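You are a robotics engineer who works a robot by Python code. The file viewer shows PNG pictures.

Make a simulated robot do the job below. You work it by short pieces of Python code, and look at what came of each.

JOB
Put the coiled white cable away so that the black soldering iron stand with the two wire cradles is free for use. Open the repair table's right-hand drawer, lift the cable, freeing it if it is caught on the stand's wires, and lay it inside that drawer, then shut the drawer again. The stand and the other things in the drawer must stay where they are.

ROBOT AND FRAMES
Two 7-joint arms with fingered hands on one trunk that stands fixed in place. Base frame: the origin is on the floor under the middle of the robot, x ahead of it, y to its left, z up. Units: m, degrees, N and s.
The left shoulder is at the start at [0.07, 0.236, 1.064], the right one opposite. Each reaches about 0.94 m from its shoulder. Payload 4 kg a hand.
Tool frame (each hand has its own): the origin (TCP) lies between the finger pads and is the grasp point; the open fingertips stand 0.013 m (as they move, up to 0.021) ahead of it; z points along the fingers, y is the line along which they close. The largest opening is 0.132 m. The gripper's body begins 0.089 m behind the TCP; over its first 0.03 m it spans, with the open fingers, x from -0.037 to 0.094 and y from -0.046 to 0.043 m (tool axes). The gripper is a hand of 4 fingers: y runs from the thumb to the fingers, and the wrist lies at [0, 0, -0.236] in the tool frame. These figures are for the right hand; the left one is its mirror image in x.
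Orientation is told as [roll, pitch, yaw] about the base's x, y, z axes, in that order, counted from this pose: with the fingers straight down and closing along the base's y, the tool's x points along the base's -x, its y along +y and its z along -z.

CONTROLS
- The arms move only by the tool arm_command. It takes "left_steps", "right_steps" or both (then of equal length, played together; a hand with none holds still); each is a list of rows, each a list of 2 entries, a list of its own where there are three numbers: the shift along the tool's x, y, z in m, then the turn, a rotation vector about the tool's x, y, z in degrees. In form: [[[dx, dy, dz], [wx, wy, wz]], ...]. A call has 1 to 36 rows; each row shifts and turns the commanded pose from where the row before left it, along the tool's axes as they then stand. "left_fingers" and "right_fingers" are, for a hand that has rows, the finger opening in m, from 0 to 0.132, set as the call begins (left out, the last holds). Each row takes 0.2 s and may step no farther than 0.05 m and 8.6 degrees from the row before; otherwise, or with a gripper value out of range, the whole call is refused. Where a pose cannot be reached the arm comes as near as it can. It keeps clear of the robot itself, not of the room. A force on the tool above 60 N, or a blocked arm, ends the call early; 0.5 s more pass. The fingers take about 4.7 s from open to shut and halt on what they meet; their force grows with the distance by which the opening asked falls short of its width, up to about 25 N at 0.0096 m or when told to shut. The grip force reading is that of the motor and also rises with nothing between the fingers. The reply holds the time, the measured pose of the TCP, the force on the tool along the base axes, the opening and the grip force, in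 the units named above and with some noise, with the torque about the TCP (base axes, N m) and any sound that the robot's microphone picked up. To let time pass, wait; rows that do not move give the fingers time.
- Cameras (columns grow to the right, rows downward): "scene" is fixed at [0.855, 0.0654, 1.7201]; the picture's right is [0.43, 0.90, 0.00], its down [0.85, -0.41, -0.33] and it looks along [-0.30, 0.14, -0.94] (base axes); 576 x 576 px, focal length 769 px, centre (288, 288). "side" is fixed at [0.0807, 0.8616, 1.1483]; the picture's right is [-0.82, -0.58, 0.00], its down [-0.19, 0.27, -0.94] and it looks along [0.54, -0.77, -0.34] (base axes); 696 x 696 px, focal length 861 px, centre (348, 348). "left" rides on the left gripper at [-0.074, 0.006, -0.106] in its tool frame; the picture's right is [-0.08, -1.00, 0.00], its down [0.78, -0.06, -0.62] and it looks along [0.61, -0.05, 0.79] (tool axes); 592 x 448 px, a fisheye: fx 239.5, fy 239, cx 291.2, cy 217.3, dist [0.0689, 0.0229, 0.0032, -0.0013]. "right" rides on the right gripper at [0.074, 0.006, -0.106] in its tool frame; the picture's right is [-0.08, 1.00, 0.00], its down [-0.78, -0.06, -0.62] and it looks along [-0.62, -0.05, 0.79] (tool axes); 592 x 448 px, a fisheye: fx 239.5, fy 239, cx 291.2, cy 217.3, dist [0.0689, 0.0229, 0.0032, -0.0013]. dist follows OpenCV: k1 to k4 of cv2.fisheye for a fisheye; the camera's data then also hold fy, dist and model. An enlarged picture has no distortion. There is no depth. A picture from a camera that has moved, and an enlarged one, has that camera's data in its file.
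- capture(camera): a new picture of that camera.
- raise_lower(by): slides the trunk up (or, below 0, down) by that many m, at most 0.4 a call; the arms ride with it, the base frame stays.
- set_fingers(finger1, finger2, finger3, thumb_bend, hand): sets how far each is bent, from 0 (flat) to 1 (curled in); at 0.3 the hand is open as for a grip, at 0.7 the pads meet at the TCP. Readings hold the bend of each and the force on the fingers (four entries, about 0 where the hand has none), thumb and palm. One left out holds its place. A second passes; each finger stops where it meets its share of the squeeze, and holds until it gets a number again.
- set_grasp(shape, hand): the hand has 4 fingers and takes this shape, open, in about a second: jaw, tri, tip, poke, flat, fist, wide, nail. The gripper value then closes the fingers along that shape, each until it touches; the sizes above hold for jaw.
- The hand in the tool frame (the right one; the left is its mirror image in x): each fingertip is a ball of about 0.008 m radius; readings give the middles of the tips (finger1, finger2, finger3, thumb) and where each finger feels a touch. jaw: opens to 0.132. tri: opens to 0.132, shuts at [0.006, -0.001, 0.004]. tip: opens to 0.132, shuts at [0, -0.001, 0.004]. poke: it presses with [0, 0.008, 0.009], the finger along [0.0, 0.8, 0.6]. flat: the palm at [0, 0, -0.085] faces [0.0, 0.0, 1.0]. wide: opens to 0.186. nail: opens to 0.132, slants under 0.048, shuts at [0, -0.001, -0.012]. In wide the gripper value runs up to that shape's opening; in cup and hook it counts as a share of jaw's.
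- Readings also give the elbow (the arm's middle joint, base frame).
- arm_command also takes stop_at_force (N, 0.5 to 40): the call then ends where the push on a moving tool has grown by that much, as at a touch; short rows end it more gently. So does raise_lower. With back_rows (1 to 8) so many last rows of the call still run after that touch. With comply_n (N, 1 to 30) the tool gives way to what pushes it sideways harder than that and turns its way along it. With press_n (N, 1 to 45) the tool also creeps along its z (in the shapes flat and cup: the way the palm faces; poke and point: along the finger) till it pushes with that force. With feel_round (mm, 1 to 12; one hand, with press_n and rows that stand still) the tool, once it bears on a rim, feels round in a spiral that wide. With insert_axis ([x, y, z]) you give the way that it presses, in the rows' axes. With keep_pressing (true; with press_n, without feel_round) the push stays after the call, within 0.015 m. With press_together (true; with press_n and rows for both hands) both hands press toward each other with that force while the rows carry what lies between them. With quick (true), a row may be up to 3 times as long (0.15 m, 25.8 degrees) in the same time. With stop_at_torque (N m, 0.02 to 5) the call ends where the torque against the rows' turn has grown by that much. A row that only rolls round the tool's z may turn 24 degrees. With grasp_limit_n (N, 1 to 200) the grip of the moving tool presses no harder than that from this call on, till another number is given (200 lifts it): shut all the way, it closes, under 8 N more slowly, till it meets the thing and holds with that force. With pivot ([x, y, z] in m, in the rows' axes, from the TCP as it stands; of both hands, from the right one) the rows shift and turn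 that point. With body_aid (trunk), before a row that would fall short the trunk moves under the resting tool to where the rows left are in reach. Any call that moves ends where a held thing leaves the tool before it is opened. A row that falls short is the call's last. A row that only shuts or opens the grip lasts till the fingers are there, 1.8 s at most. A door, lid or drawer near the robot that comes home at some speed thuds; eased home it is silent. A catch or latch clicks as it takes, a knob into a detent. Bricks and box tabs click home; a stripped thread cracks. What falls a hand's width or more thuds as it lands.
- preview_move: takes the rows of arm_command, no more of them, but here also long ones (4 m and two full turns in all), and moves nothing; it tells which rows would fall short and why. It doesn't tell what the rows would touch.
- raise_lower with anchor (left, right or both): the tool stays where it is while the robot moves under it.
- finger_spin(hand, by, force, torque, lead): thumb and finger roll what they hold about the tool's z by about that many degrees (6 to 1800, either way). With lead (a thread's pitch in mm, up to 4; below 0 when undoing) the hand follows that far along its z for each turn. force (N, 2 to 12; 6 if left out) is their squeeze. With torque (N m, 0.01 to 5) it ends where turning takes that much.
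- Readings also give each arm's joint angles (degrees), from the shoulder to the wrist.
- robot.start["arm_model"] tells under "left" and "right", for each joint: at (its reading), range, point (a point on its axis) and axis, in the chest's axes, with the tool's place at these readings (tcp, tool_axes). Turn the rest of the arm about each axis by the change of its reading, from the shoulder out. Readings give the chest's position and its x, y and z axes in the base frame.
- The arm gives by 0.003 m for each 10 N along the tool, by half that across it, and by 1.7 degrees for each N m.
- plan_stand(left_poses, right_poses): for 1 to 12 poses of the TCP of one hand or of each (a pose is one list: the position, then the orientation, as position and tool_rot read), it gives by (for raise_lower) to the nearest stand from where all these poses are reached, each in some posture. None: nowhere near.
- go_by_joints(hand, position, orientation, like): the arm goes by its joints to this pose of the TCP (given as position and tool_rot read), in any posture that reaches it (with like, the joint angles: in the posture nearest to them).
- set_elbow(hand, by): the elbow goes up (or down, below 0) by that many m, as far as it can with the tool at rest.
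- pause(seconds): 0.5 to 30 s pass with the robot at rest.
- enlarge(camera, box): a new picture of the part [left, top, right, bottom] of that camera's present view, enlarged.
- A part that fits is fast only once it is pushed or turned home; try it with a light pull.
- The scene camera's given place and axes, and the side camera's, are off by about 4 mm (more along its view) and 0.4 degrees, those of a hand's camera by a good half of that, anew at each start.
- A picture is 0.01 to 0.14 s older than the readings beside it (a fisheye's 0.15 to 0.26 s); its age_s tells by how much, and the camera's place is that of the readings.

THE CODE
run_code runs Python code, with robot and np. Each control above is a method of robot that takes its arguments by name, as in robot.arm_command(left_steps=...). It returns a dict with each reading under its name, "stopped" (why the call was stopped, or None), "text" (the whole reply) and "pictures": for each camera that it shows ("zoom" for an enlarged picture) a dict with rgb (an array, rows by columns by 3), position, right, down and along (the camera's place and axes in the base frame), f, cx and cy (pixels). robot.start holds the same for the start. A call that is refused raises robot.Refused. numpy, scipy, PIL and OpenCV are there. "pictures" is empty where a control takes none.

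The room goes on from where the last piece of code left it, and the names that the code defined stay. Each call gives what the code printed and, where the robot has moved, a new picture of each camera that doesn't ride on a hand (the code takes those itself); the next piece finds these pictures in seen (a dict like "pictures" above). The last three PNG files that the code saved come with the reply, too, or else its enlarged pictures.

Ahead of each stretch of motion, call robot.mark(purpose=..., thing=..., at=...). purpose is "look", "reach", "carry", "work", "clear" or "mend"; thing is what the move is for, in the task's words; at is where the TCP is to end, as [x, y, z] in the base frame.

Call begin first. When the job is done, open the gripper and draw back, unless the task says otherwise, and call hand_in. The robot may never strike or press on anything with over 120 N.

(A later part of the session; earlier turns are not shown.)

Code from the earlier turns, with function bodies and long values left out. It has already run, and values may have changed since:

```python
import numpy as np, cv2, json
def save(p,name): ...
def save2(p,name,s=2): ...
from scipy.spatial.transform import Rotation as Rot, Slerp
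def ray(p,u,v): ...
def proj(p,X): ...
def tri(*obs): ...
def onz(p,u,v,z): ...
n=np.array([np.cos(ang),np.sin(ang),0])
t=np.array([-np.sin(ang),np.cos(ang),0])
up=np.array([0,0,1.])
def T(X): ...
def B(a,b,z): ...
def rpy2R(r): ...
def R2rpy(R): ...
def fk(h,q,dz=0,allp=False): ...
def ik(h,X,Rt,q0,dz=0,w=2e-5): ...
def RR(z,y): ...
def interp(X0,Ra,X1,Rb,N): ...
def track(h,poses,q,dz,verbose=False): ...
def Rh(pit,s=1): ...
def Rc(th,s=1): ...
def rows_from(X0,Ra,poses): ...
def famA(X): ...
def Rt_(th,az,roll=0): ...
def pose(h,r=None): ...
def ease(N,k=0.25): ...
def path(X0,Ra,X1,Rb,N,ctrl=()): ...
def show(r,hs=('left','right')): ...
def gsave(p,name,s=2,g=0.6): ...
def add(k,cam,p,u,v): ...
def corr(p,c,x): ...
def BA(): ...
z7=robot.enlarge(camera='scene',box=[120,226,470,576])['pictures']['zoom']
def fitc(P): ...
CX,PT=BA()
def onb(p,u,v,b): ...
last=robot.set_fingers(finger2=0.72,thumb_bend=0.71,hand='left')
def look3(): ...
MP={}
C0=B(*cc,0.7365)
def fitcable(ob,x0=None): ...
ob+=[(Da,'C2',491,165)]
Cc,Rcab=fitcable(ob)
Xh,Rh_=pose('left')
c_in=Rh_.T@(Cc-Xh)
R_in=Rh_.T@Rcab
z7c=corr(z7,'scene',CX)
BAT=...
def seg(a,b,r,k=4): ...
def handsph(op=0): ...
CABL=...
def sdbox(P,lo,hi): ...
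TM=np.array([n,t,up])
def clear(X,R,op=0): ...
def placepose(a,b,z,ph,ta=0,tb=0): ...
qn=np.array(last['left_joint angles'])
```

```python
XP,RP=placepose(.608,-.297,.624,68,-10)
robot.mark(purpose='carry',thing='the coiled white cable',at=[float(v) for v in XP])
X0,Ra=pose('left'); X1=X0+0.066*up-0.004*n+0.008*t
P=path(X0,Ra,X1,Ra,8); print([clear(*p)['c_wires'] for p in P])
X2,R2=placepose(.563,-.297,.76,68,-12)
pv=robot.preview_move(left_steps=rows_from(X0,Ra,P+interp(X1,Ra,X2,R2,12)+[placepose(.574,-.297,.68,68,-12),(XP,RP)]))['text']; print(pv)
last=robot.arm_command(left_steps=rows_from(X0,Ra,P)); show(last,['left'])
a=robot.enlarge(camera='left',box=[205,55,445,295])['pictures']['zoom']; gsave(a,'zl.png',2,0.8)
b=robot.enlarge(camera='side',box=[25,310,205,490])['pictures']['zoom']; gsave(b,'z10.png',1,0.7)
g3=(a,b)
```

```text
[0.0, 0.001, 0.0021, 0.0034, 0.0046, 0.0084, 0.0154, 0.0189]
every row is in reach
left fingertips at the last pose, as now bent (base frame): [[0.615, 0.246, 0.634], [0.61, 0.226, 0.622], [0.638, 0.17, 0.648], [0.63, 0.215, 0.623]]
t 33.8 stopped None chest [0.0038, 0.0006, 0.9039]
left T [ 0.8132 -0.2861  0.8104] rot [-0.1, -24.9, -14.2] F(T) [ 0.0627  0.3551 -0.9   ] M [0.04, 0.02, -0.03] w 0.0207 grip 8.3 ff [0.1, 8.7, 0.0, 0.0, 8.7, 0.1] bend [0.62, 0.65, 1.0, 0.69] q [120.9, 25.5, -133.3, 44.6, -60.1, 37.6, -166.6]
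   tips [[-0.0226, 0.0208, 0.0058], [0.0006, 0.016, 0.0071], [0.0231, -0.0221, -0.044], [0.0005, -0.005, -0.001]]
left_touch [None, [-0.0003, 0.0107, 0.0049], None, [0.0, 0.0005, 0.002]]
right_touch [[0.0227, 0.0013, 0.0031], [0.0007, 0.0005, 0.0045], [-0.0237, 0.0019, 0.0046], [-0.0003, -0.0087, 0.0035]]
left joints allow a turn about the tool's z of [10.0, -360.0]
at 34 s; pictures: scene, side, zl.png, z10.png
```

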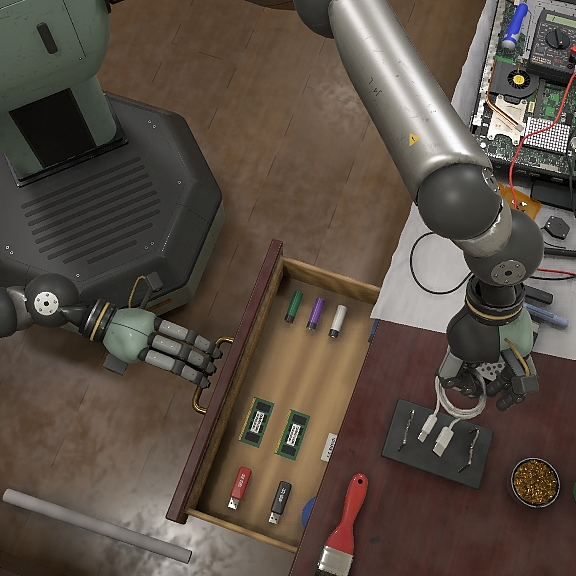

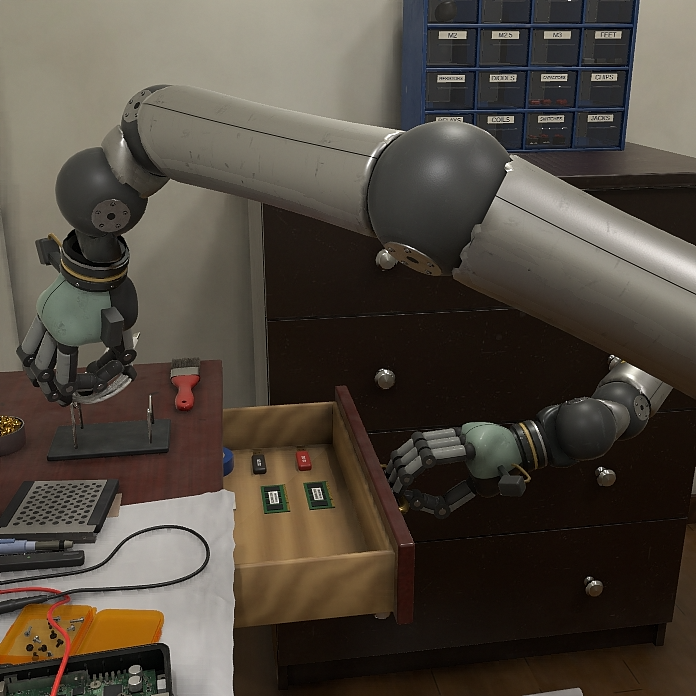

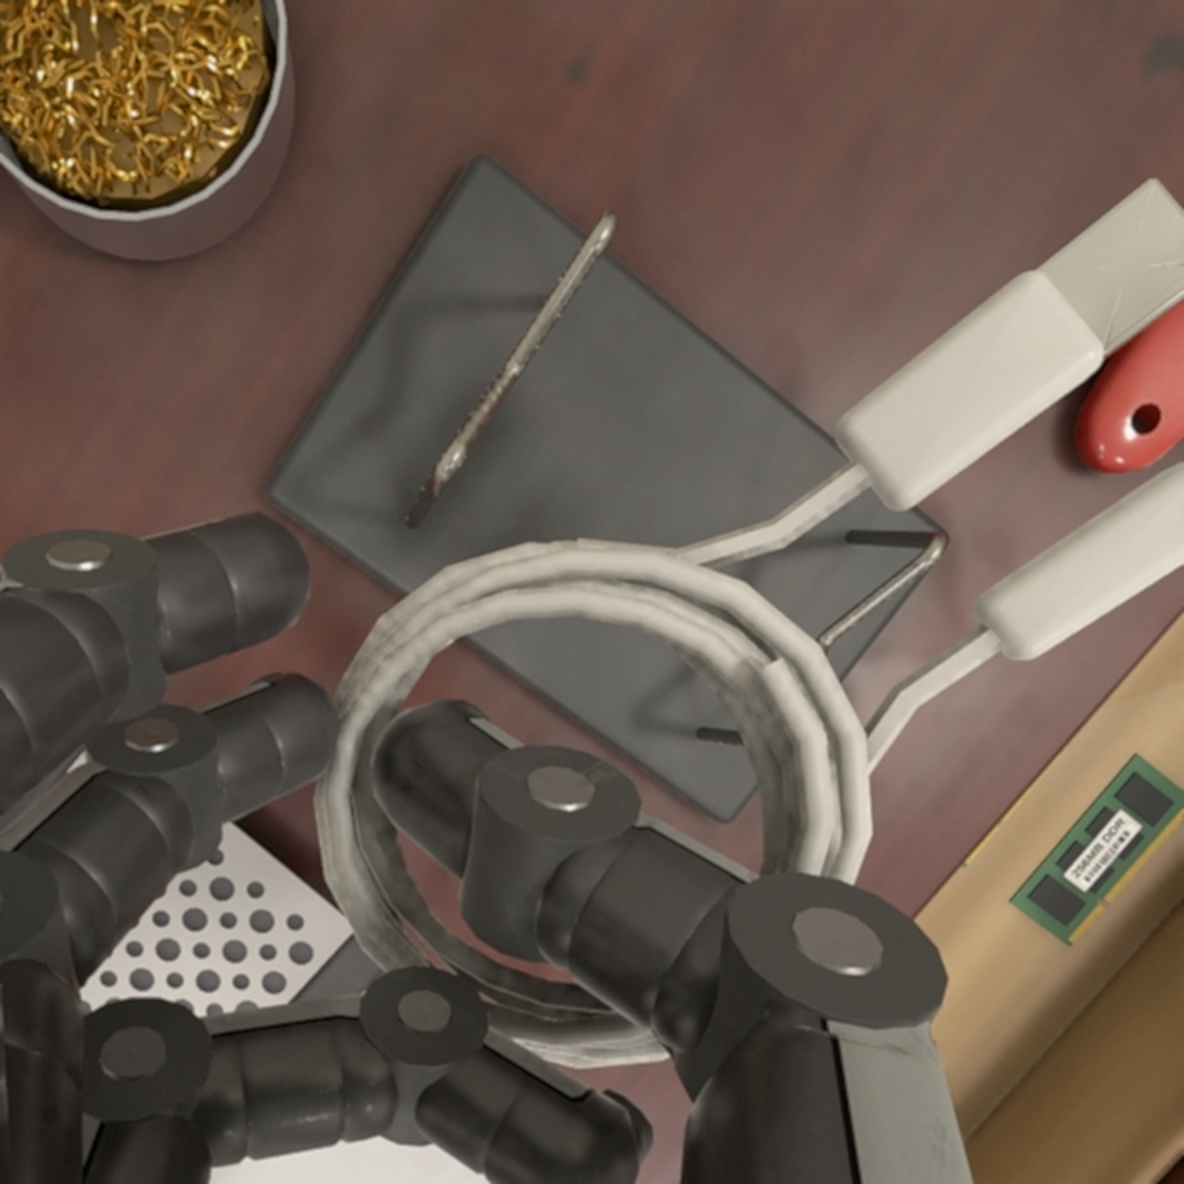

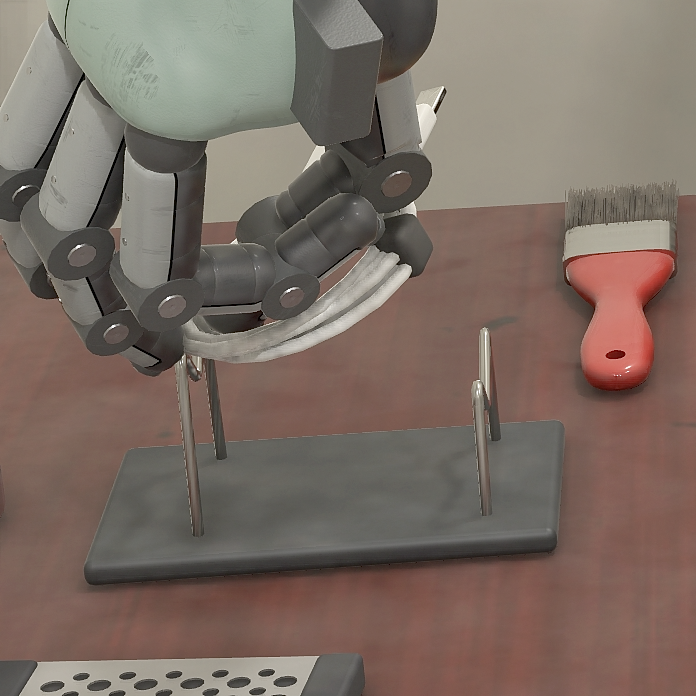

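```python
c=robot.enlarge(camera='scene',box=[400,345,520,465])['pictures']['zoom']; gsave(c,'z11.png',2,0.8)
La=corr(g3[0],'left',CX); Da=corr(g3[1],'side',CX); Sa=corr(c,'scene',CX)
ob=[(La,k,u/2,v/2) for k,(u,v) in {'A1':(1153,178),'end':(771,665),'Ak':(776,534),'Ck':(903,699),'As':(861,477),'Cs':(992,640)}.items()]+[(Da,'C2',443,85)]
Cc,Rcab=fitcable(ob,np.r_[Cc+0.066*up,Rot.from_matrix(Rcab).as_rotvec()]); print(T(Cc),'normal',T(Rcab@up),'tilt',np.degrees(np.arccos((Rcab@up)[2])),'plug dir',T(Rcab@-t))
for k in MP: print(k,2*proj(Sa,Cc+Rcab@(MP[k]-C0)))
```

```text
rms mm 0.5478004231394626
[ 0.7937 -0.2932  0.8167] normal [0.3176 0.1879 0.9294] tilt 21.653654533332503 plug dir [-0.2482 -0.9295  0.2727]
A1 [ 397.275  1083.9128]
A2 [ 325.6932 1027.2499]
C1 [227.3996 947.3099]
C2 [180.5295 908.5438]
end [518.2477 620.195 ]
Ak [517.1494 761.4175]
Ck [366.7828 627.126 ]
As [481.0342 825.7327]
Cs [329.2867 699.8565]
at 34 s; pictures: z11.png
```

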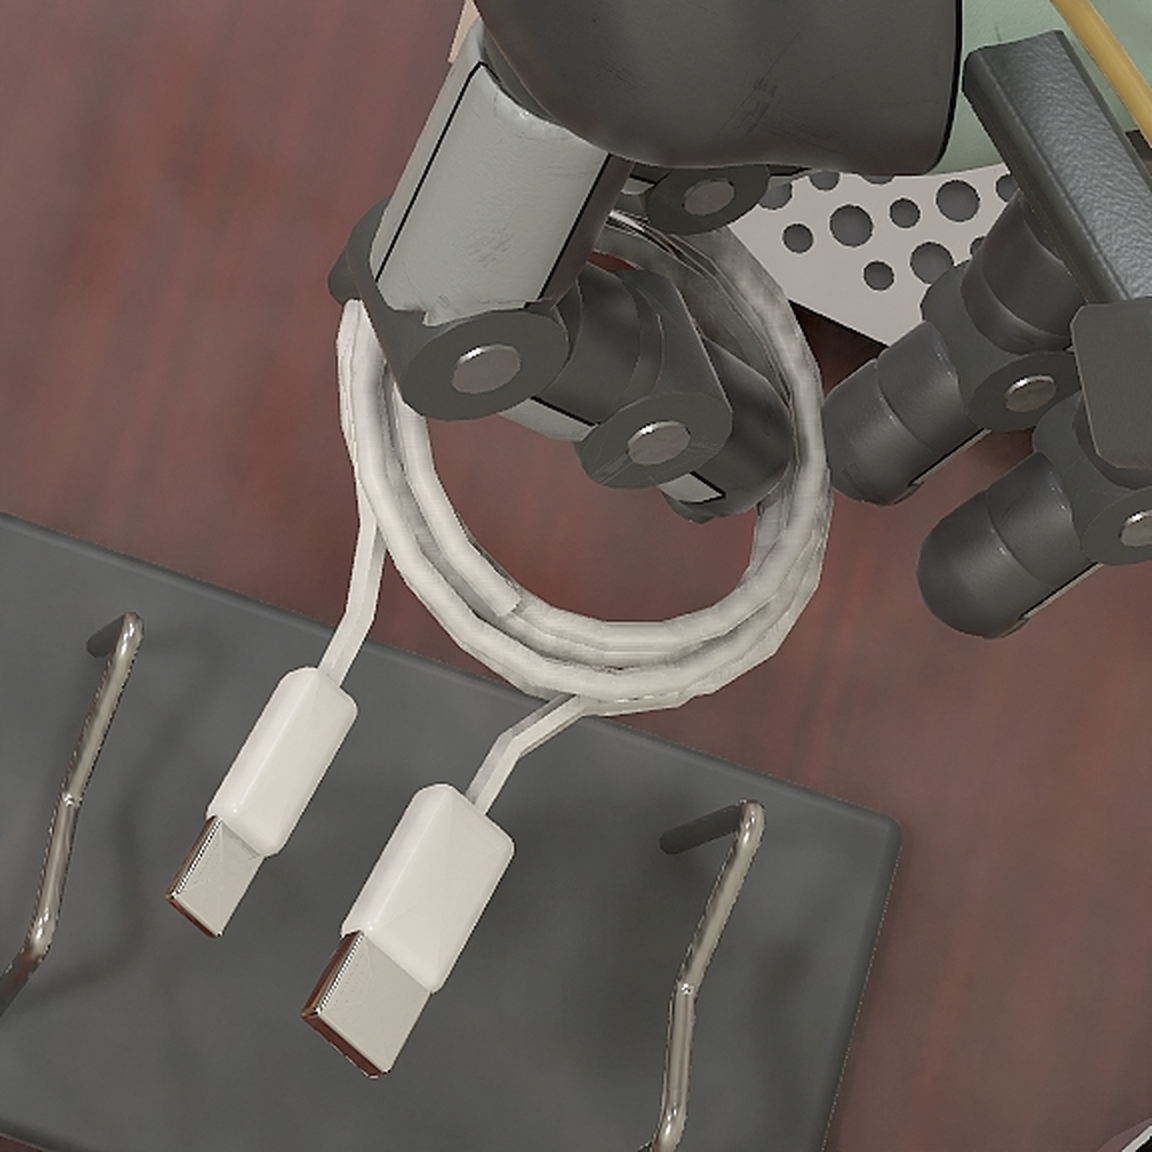

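```python
ob+=[(Sa,k,u/2,v/2) for k,(u,v) in {'A1':(388,1070),'A2':(318,1015),'C1':(222,931),'C2':(174,897),'end':(519,604),'Ak':(510,742),'Ck':(360,612),'As':(480,805),'Cs':(331,676)}.items()]
Cc,Rcab=fitcable(ob,np.r_[Cc,Rot.from_matrix(Rcab).as_rotvec()]); print(T(Cc),'normal',T(Rcab@up),'tilt',np.degrees(np.arccos((Rcab@up)[2])))
Xh,Rh_=pose('left'); c_in=Rh_.T@(Cc-Xh); R_in=Rh_.T@Rcab; print(c_in,R_in@up)
X2,R2=placepose(.565,-.297,.745,68,-13)
P=path(Xh,Rh_,X2,R2,17,ctrl=[Xh-0.12*n+0.015*up,X2+0.07*up])
mc=[min(clear(*p).items(),key=lambda kv:kv[1]) for p in P]; print(mc)
XP,RP=placepose(.608,-.297,.624,68,-10)
rows=rows_from(Xh,Rh_,P); print(max(np.linalg.norm(r[0]) for r in rows),max(np.linalg.norm(r[1]) for r in rows))
pv=robot.preview_move(left_steps=rows_from(Xh,Rh_,P+[placepose(.574,-.297,.68,68,-12),(XP,RP)]))['text']; print(pv)
if 'would fall short' not in pv and min(v for k,v in mc)>0.008:
    last=robot.arm_command(left_steps=rows); show(last)
    a=robot.enlarge(camera='left',box=[205,35,485,315])['pictures']['zoom']; gsave(a,'zl.png',2,0.8)
    b=robot.enlarge(camera='side',box=[210,370,430,590])['pictures']['zoom']; gsave(b,'z10.png',1,0.7)
    c=robot.enlarge(camera='scene',box=[230,280,390,440])['pictures']['zoom']; gsave(c,'z11.png',2,0.8)
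    g4=(a,b,c)
```

```text
rms mm 0.8945340548627826
[ 0.7938 -0.2923  0.8181] normal [0.3087 0.1783 0.9343] tilt 20.888327583608323
[ 0.0014 -0.0198 -0.0091] [-0.4052  0.3548 -0.8426]
[('c_wires', 0.0275), ('h_wires', 0.032), ('h_wires', 0.0406), ('c_wires', 0.0426), ('c_wires', 0.0441), ('c_wires', 0.0536), ('c_wires', 0.0679), ('h_top', 0.0737), ('h_top', 0.076), ('h_top', 0.0787), ('c_top', 0.0779), ('c_top', 0.0705), ('c_top', 0.0607), ('c_top', 0.0499), ('c_top', 0.0406), ('c_top', 0.0336), ('c_top', 0.0297)]
0.025641287697167614 6.100403112921174
every row is in reach
left fingertips at the last pose, as now bent (base frame): [[0.616, 0.248, 0.627], [0.611, 0.227, 0.617], [0.641, 0.174, 0.647], [0.631, 0.217, 0.62]]
t 37.7 stopped None chest [0.0033, 0.0002, 0.9033]
left T [ 0.5607 -0.2755  0.7406] rot [9.9, -19.3, 66.3] F(T) [0.135 0.286 0.   ] M [-0.02, -0.01, 0.02] w 0.0207 grip 8.5 ff [0.0, 8.6, 0.1, 0.1, 8.8, 0.1] bend [0.62, 0.65, 1.0, 0.69] q [130.0, 0.6, -141.1, 77.7, -76.8, 41.5, -55.5]
   tips [[-0.0226, 0.0208, 0.0058], [0.0006, 0.016, 0.0071], [0.0231, -0.0221, -0.044], [0.0005, -0.005, -0.001]]
right T [ 0.4664 -0.3441  0.6403] rot [75.0, -0.2, -46.5] F(T) [ 0.9334 -0.6154  0.5   ] M [0.03, -0.03, 0.04] w 0.008 grip 24.8 ff [6.7, 7.4, 7.3, 0.0, 21.8, 0.0] bend [0.71, 0.71, 0.7, 0.66] q [73.1, 36.6, -109.6, 117.1, 21.2, -37.5, 68.9]
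   tips [[0.0227, 0.0066, 0.0034], [-0.0005, 0.0066, 0.0052], [-0.0223, 0.0071, 0.0049], [-0.0006, -0.0142, 0.0015]]
left_touch [None, [-0.0001, 0.0112, 0.0049], None, [-0.001, 0.0015, 0.0026]]
right_touch [[0.0226, 0.0003, 0.0027], [0.0007, 0.0012, 0.0034], [-0.0234, 0.0024, 0.0036], [-0.0004, -0.009, 0.0028]]
left joints allow a turn about the tool's z of [120.0, -230.0]
at 38 s; pictures: scene, side, zl.png, z10.png, z11.png
```

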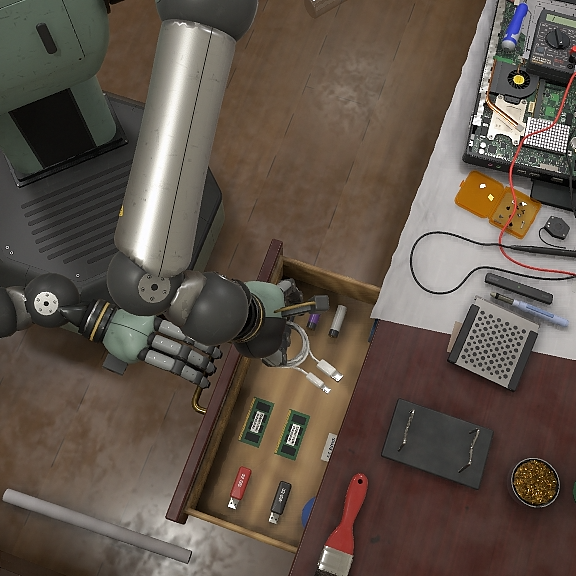

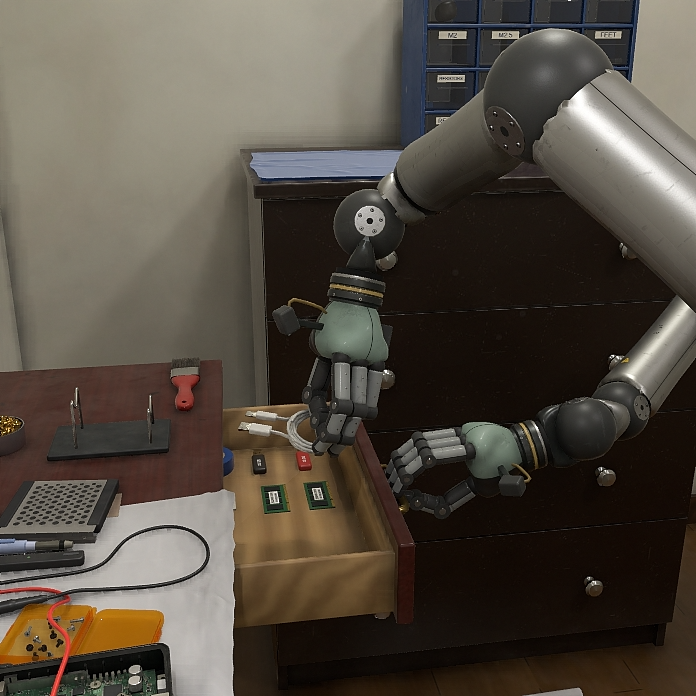

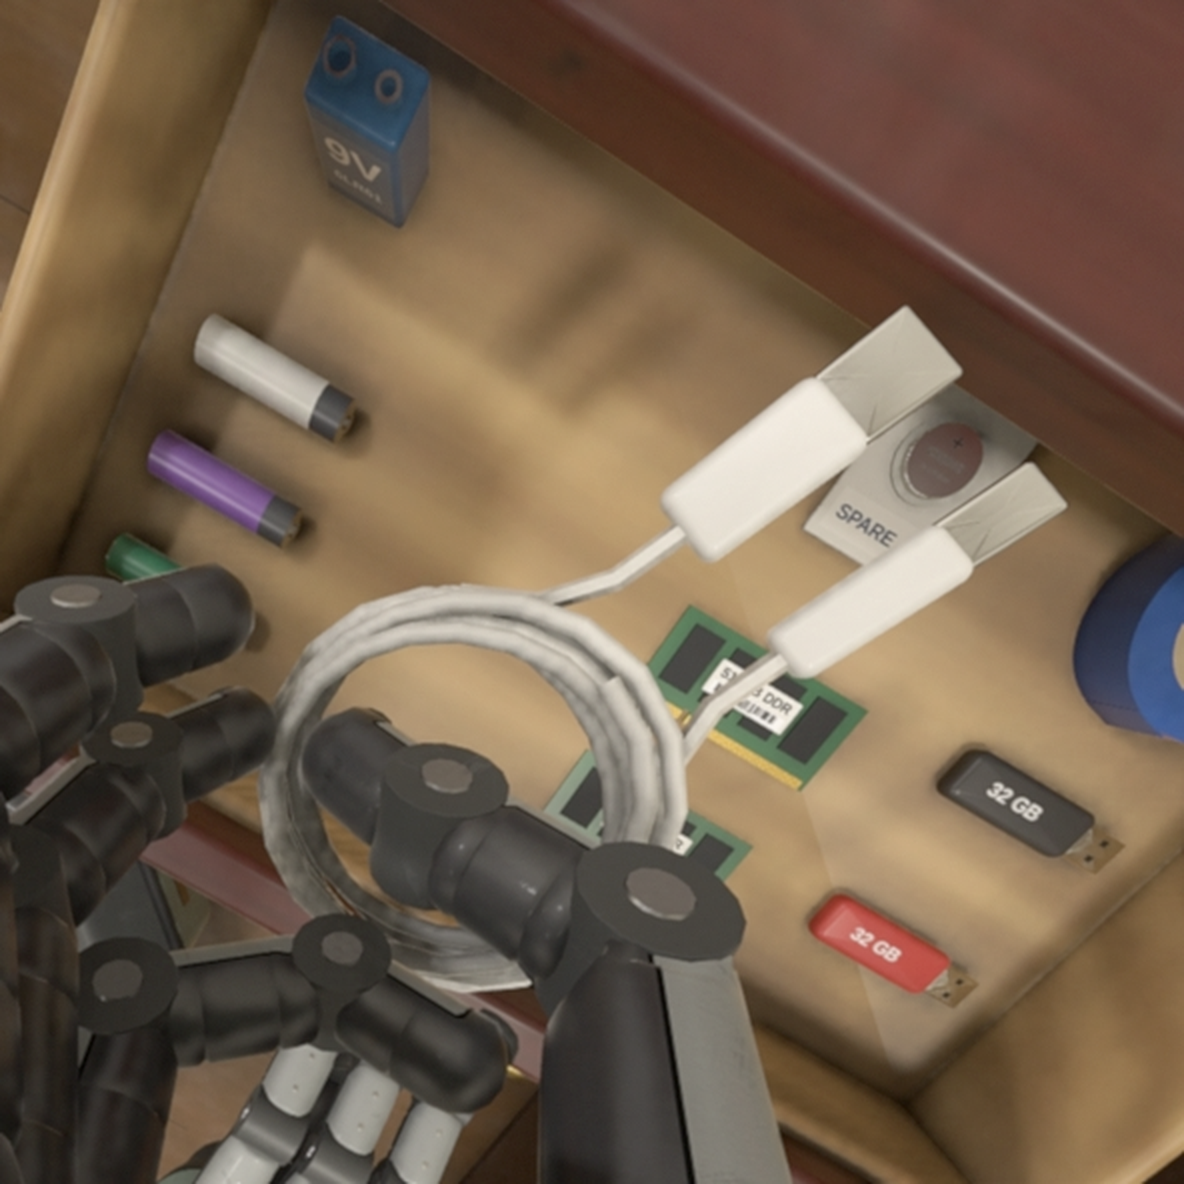

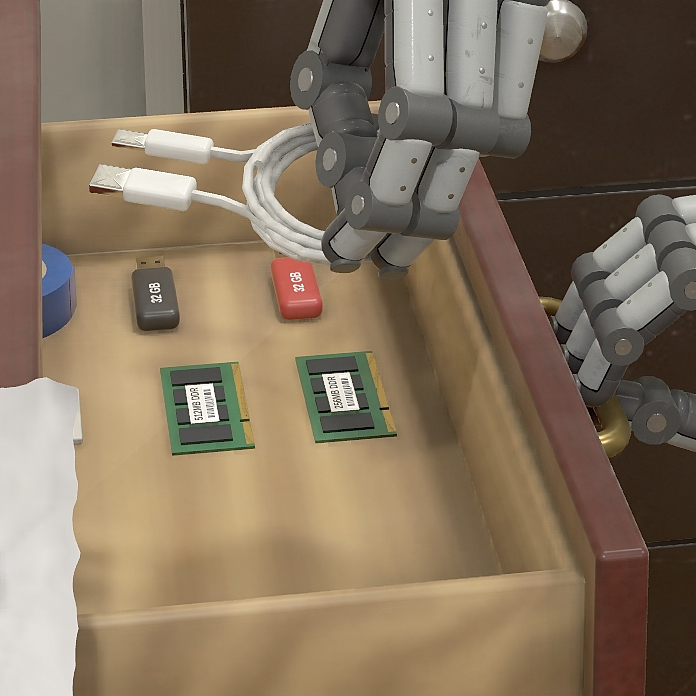

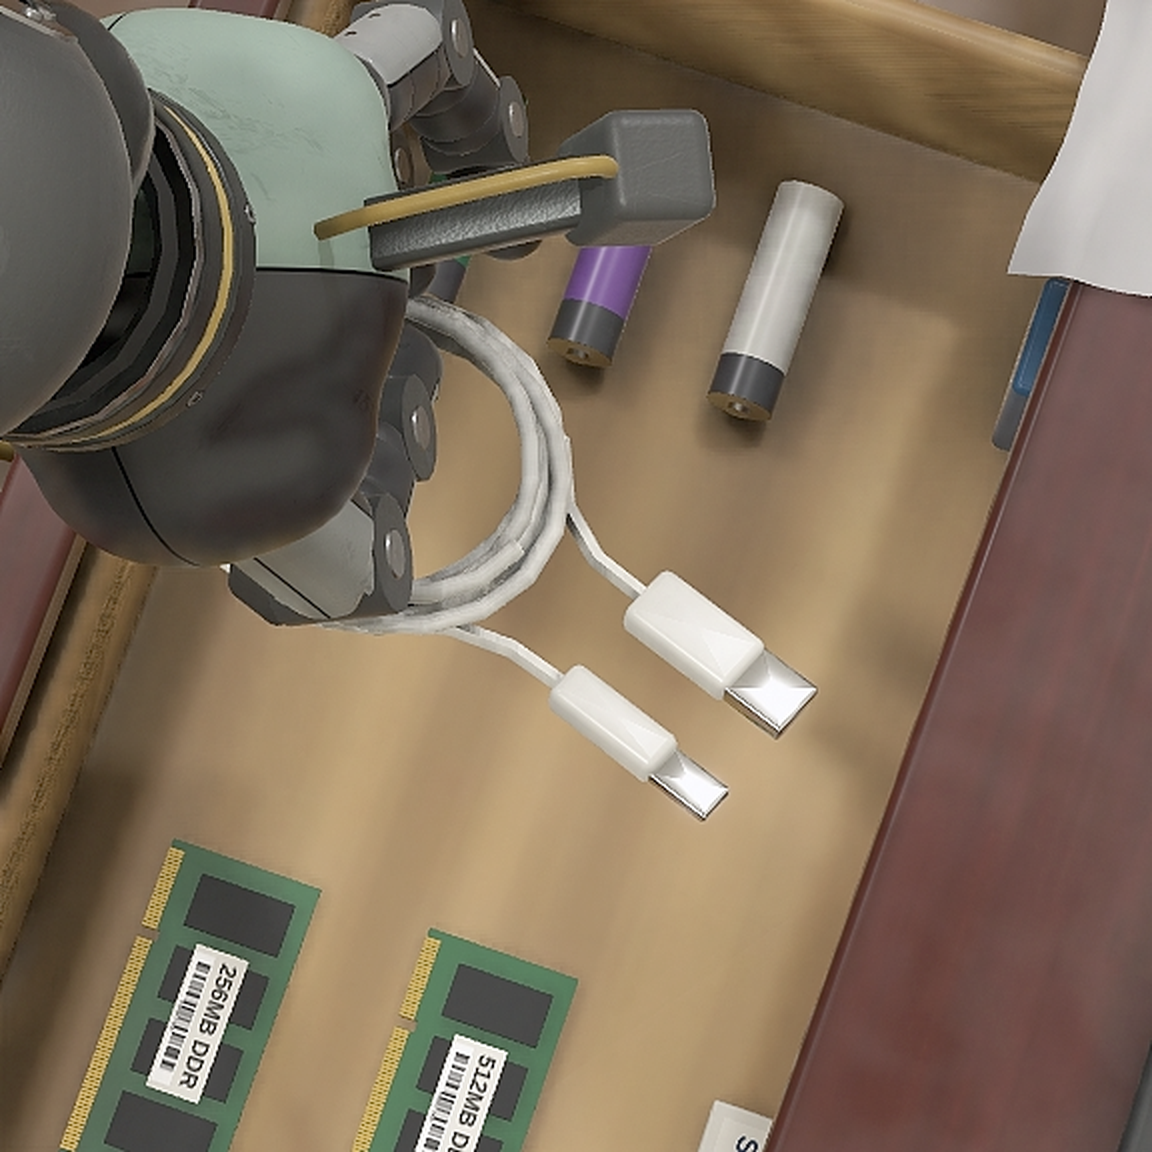

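```python
La=corr(g4[0],'left',CX); Da=corr(g4[1],'side',CX); Sa=corr(g4[2],'scene',CX)
ob=[(La,k,u/2,v/2) for k,(u,v) in {'A1':(906,306),'A2':(962,370),'C1':(1031,462),'C2':(1068,504),'end':(611,682),'Ak':(613,580),'Ck':(708,710),'As':(680,535),'Cs':(781,660)}.items()]
ob+=[(Sa,k,u/2,v/2) for k,(u,v) in {'A1':(817,690),'A2':(778,733),'C1':(728,791),'C2':(703,818),'end':(518,545),'Ak':(596,558),'Ck':(511,650),'As':(640,594),'Cs':(557,684)}.items()]
ob+=[(Da,k,u,v) for k,(u,v) in {'A1':(89,185),'A2':(99,165),'C1':(111,143),'C2':(116,130),'Ak':(222,201),'Ck':(236,156)}.items()]
Xh,Rh_=pose('left')
Cc,Rcab=fitcable(ob,np.r_[Xh+Rh_@c_in,Rot.from_matrix(Rh_@R_in).as_rotvec()]); print(T(Cc),'normal',T(Rcab@up),'plugs',T(Rcab@-t))
c_in=Rh_.T@(Cc-Xh); R_in=Rh_.T@Rcab; print(c_in,R_in@up)
for nm,a,b in(('white bat',(348,425),(737,408)),('purple',(294,527),(578,356)),('ram2b',(690,605),(578,979))): X,e=tri((La,a[0]/2,a[1]/2),(Sa,b[0]/2,b[1]/2)); print(nm,T(X),e)
for ph,ta,tb in((70,0,0),(70,-4,0),(70,-8,0),(72,-4,2)):
    XP,RP=placepose(.606,-.299,.624,ph,ta,tb); q,e,_=ik('left',XP,RP,np.array(last['left_joint angles']),-0.16)
    print(ph,ta,tb,np.round(q),round(e,4),{k:v for k,v in clear(XP,RP,0.006).items() if v<0.025})
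    print(robot.preview_move(left_steps=rows_from(Xh,Rh_,interp(Xh,Rh_,XP,RP,6)))['text'][:200])
```

```text
rms mm 0.7402219501228261
[ 0.5674 -0.297   0.7439] normal [0.0045 0.2672 0.9636] plugs [ 0.9298 -0.3557  0.0943]
[ 0.0009 -0.0214 -0.0077] [-0.4193  0.3916 -0.819 ]
white bat [ 0.6192 -0.2312  0.6286] [0.00047866089657310835, 0.0004786608965731103]
purple [ 0.5857 -0.2311  0.6263] [0.0005446443718530185, 0.000544644371853009]
ram2b [ 0.6287 -0.3499  0.6161] [0.0001491841446210975, 0.0001491841446210742]
70 0 0 [ 108.   -7. -147.   55.  -84.   37.  -68.] 0.0079 {'h_front': 0.0113, 'h_bat': 0.015, 'h_ram': 0.012, 'h_floor': 0.0008, 'c_ram': 0.0139, 'c_label': 0.0173, 'c_floor': 0.0025}
left hand would fall short: row 4, 5, 6 (row 4: joint 3, 5 at its end (1 is at the shoulder); short by 0.01 m and 2.0 degrees; the last pose is in reach with the trunk moved by 0.05 m; with body_aid t
70 -4 0 [ 108.   -7. -147.   53.  -84.   38.  -68.] 0.0036 {'h_front': 0.012, 'h_bat': 0.0123, 'h_ram': 0.0149, 'h_floor': -0.0, 'c_ram': 0.0143, 'c_label': 0.0176, 'c_floor': 0.0035}
left hand would fall short: row 5, 6 (row 5: joint 3, 5 at its end (1 is at the shoulder); short by 0.008 m and 1.0 degrees; the last pose is in reach with the trunk moved by 0.15 m; with body_aid the
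70 -8 0 [ 108.   -6. -147.   54.  -82.   38.  -66.] 0.0 {'h_front': 0.0128, 'h_bat': 0.0088, 'h_ram': 0.0177, 'h_floor': -0.0008, 'c_ram': 0.0151, 'c_label': 0.0185, 'c_floor': 0.0017}
every row is in reach
left fingertips at the last pose, as now bent (base frame): [[0.614, 0.242, 0.632], [0.609, 0.222, 0.621], [0.642, 0.168, 0.647], [0.63, 0.212, 0.622]]
72 -4 2 [ 108.   -6. -147.   53.  -84.   40.  -68.] 0.0052 {'h_top': 0.0213, 'h_front': 0.0167, 'h_bat': 0.013, 'h_ram': 0.0148, 'h_floor': 0.0001, 'c_ram': 0.0143, 'c_label': 0.0199, 'c_floor': 0.0013}
left hand would fall short: row 5, 6 (row 5: joint 3, 5 at its end (1 is at the shoulder); short by 0.019 m and 2.0 degrees; the last pose is in reach with the trunk moved by 0.05 m; with body_aid the
at 38 s; pictures: scene, side
```

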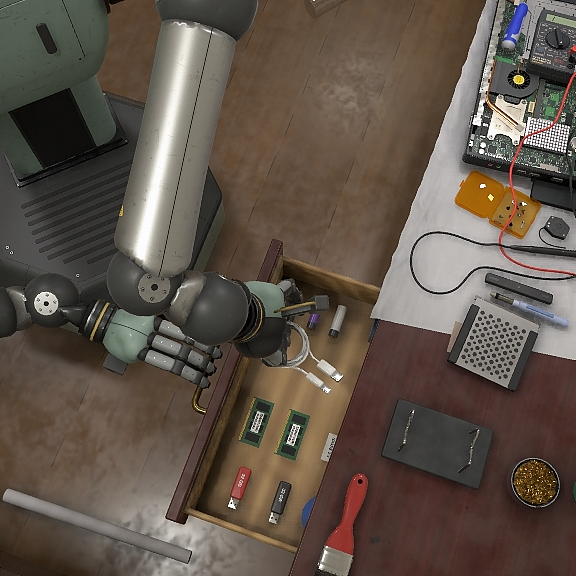

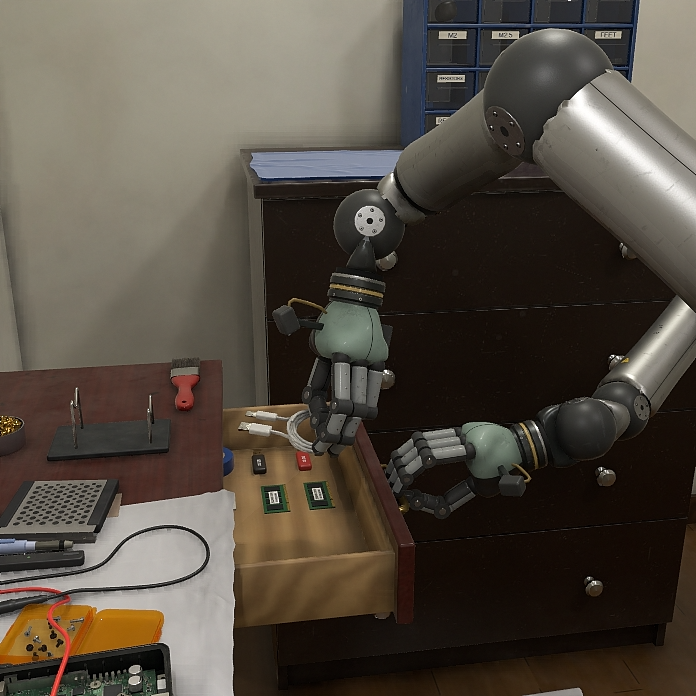

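```python
XP,RP=placepose(.606,-.299,.624,70,-9,0)
robot.mark(purpose='carry',thing='the coiled white cable',at=[float(v) for v in XP])
X3=XP+0.018*up-0.002*n
P=path(Xh,Rh_,X3,RP,11,ctrl=[Xh-0.075*up+0.0*n])
mc=[min(clear(*p).items(),key=lambda kv:kv[1]) for p in P]; print(mc)
pv=robot.preview_move(left_steps=rows_from(Xh,Rh_,P+[(XP-0.004*up,RP)]))['text']; print(pv)
if 'would fall short' not in pv and min(v for k,v in mc)>0.007:
    last=robot.arm_command(left_steps=rows_from(Xh,Rh_,P)); show(last,['left'])
    X0,Ra=pose('left')
    if last['stopped'] is None and np.linalg.norm(X0-X3)<0.005:
        last=robot.arm_command(left_steps=rows_from(X0,Ra,interp(X0,Ra,XP-0.004*up,Ra,8)),stop_at_force=2); show(last,['left']); print(T(XP))
    a=robot.enlarge(camera='left',box=[175,35,485,345])['pictures']['zoom']; gsave(a,'zl.png',2,0.8)
    b=robot.enlarge(camera='side',box=[210,400,430,620])['pictures']['zoom']; gsave(b,'z10.png',1,0.7)
    c=robot.enlarge(camera='scene',box=[230,280,390,440])['pictures']['zoom']; gsave(c,'z11.png',1,0.8)
```

```text
[('c_top', 0.023), ('c_top', 0.0157), ('c_top', 0.0125), ('c_top', 0.0102), ('c_top', 0.0071), ('h_front', 0.0097), ('h_front', 0.0116), ('h_front', 0.011), ('h_front', 0.015), ('h_front', 0.0197), ('h_floor', 0.0181)]
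every row is in reach
left fingertips at the last pose, as now bent (base frame): [[0.613, 0.242, 0.627], [0.609, 0.222, 0.616], [0.641, 0.168, 0.643], [0.629, 0.212, 0.618]]
t 40.4 stopped None chest [0.0035, 0.0002, 0.9033]
left T [ 0.5968 -0.2771  0.6402] rot [16.5, -21.8, 65.7] F(T) [-0.6443  0.339  -0.2   ] M [-0.03, 0.04, -0.01] w 0.0207 grip 8.1 ff [0.0, 8.6, 0.0, 0.0, 8.7, 0.0] bend [0.62, 0.65, 1.0, 0.69] q [113.0, -4.9, -147.2, 60.7, -79.3, 39.5, -62.1]
   tips [[-0.0226, 0.0208, 0.0058], [0.0006, 0.016, 0.0071], [0.0231, -0.0221, -0.044], [0.0005, -0.005, -0.001]]
left_touch [None, [0.0004, 0.01, 0.0051], None, [0.0005, 0.0008, 0.0016]]
right_touch [[0.0228, 0.0009, 0.0031], [-0.001, 0.0009, 0.0039], [-0.0232, 0.002, 0.0038], [-0.0004, -0.0088, 0.0035]]
left joints allow a turn about the tool's z of [110.0, -230.0]
t 42.6 stopped stopped in row 8 (left hand): the force on the tool changed by as much as was asked; the commanded pose now lies on the row's line, as far along as the tool got chest [0.0035, 0.0001, 0.9033]
left T [ 0.5993 -0.2792  0.6226] rot [16.5, -21.8, 65.7] F(T) [-0.5623 -0.1542  0.9   ] M [0.03, 0.02, 0.0] w 0.0205 grip 8.9 ff [0.0, 8.6, 0.0, 0.1, 9.0, 0.0] bend [0.62, 0.64, 1.0, 0.69] q [110.9, -5.1, -147.3, 59.4, -78.5, 38.5, -61.6]
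   tips [[-0.0226, 0.0208, 0.0058], [0.0006, 0.016, 0.0071], [0.0231, -0.0221, -0.044], [0.0005, -0.005, -0.001]]
left_touch [None, [-0.0002, 0.0105, 0.0051], None, [0.0, 0.0009, 0.0018]]
right_touch [[0.023, 0.0002, 0.0029], [0.0003, 0.0007, 0.0036], [-0.0231, 0.0015, 0.0038], [-0.0008, -0.0089, 0.0028]]
left joints allow a turn about the tool's z of [110.0, -230.0]
stopped in row 8 (left hand) the force on the tool changed by as much as was asked; the commanded pose now lies on the row's line, as far along as the tool got
[ 0.5987 -0.2774  0.6231]
at 43 s; pictures: scene, side, zl.png, z10.png, z11.png
```

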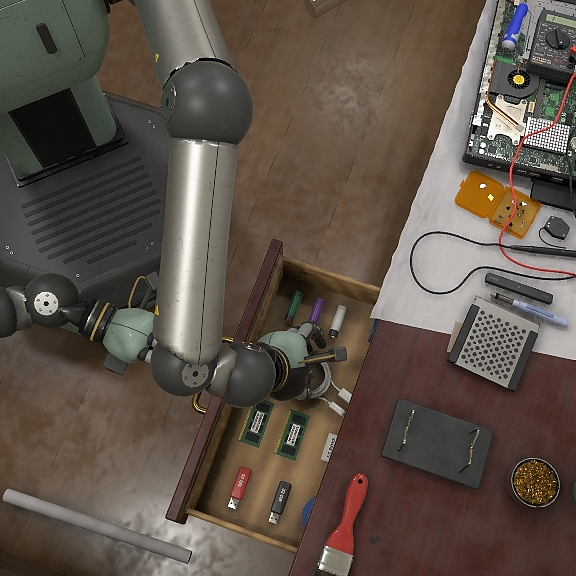

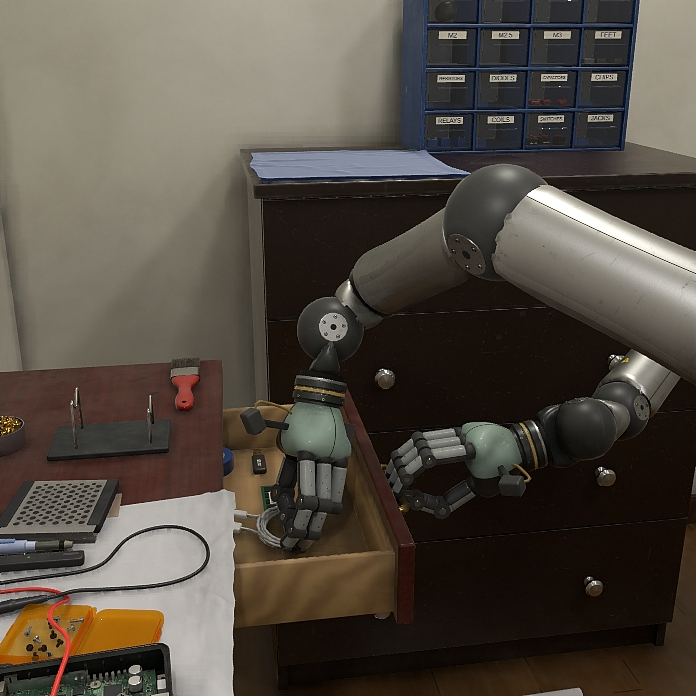

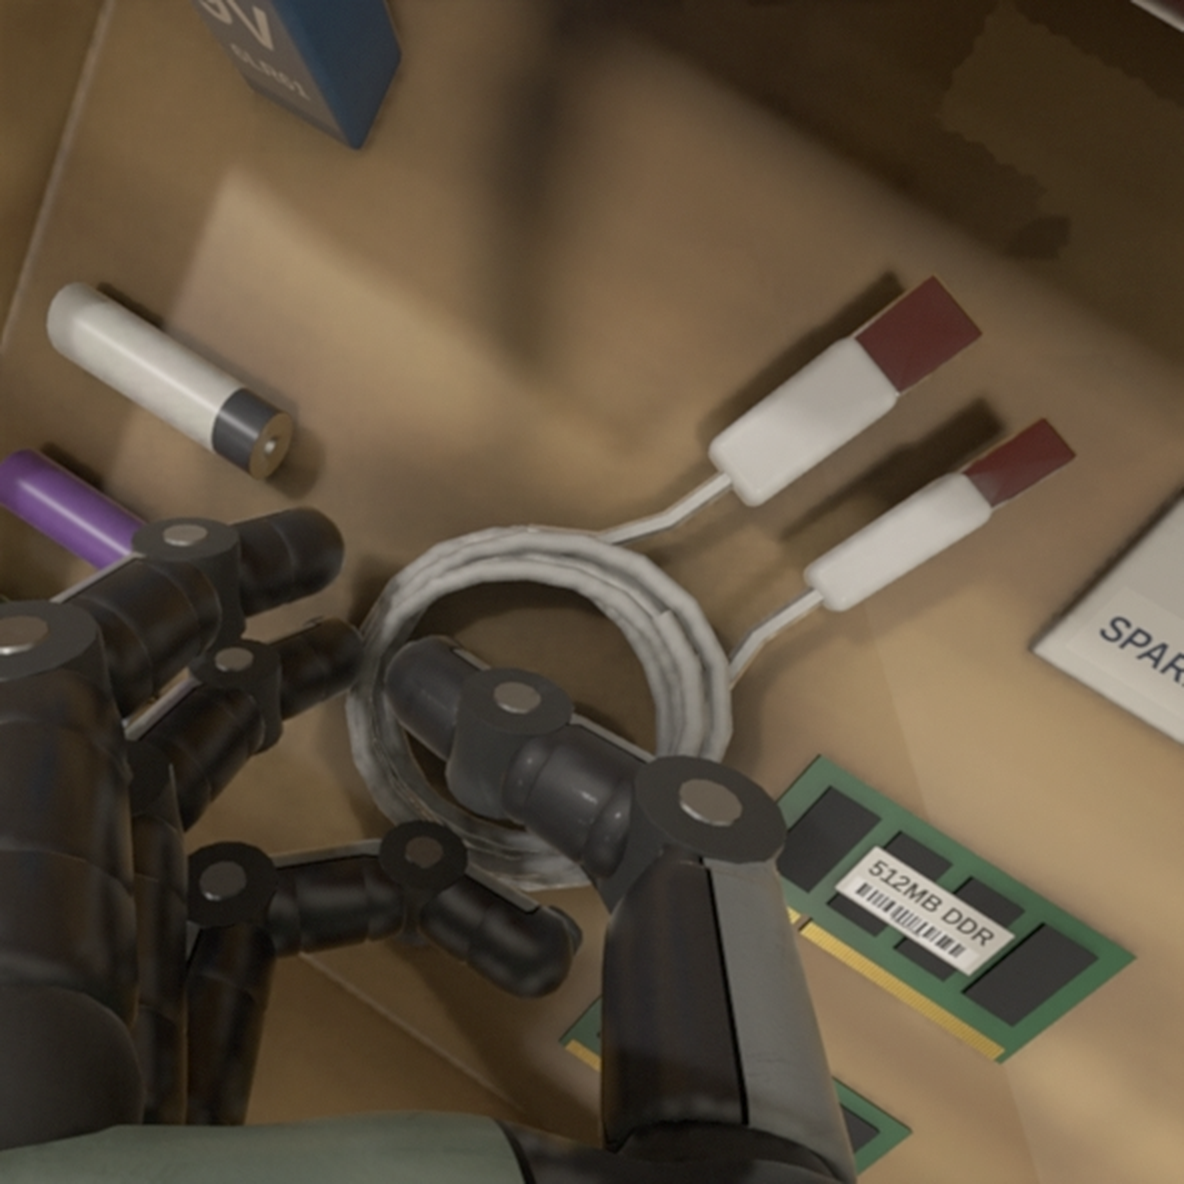

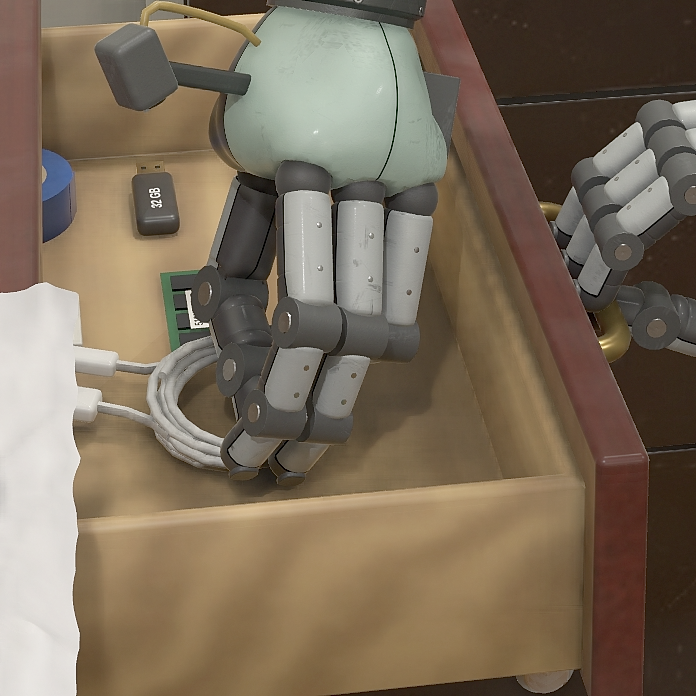

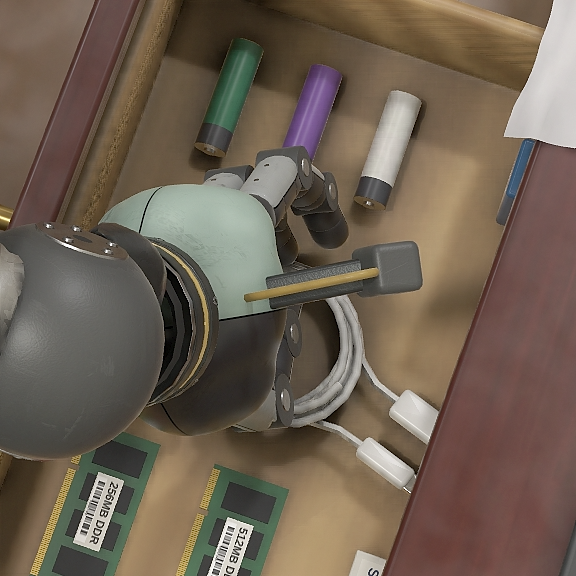

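```python
XC=B(0.56,-0.20,0.86)
robot.mark(purpose='clear',thing='the coiled white cable',at=[float(v) for v in XC])
last=robot.set_fingers(finger2=0.61,thumb_bend=0.675,hand='left'); show(last,['left'])
a=robot.enlarge(camera='left',box=[175,35,485,345])['pictures']['zoom']; gsave(a,'zl.png',2,0.8)
b=robot.enlarge(camera='side',box=[225,470,345,590])['pictures']['zoom']; gsave(b,'z10.png',1,0.7)
c=robot.enlarge(camera='scene',box=[230,280,390,440])['pictures']['zoom']; gsave(c,'z11.png',1,0.8)
```

```text
t 44.4 stopped None chest [0.0035, 0.0001, 0.9033]
left T [ 0.5996 -0.2775  0.6233] rot [16.5, -21.8, 65.8] F(T) [ 0.053   0.7792 -0.9   ] M [-0.01, -0.01, 0.0] w 0.0216 grip 0.1 ff [0.0, 0.1, 0.0, 0.1, 0.0, 0.1] bend [0.62, 0.61, 1.0, 0.67] q [110.9, -4.9, -147.3, 59.5, -78.5, 38.4, -61.6]
   tips [[-0.0226, 0.0208, 0.0058], [0.0002, 0.0232, 0.0061], [0.0231, -0.0221, -0.044], [0.0002, -0.0069, -0.0027]]
left_mean force [-0.39, -0.16, 0.33]
right_mean force [0.59, 0.03, -0.11]
right_touch [[0.0231, 0.0012, 0.0033], [-0.0002, 0.0018, 0.0038], [-0.0228, 0.0025, 0.0038], [-0.0007, -0.0091, 0.0028]]
at 44 s; pictures: scene, side, zl.png, z10.png, z11.png
```

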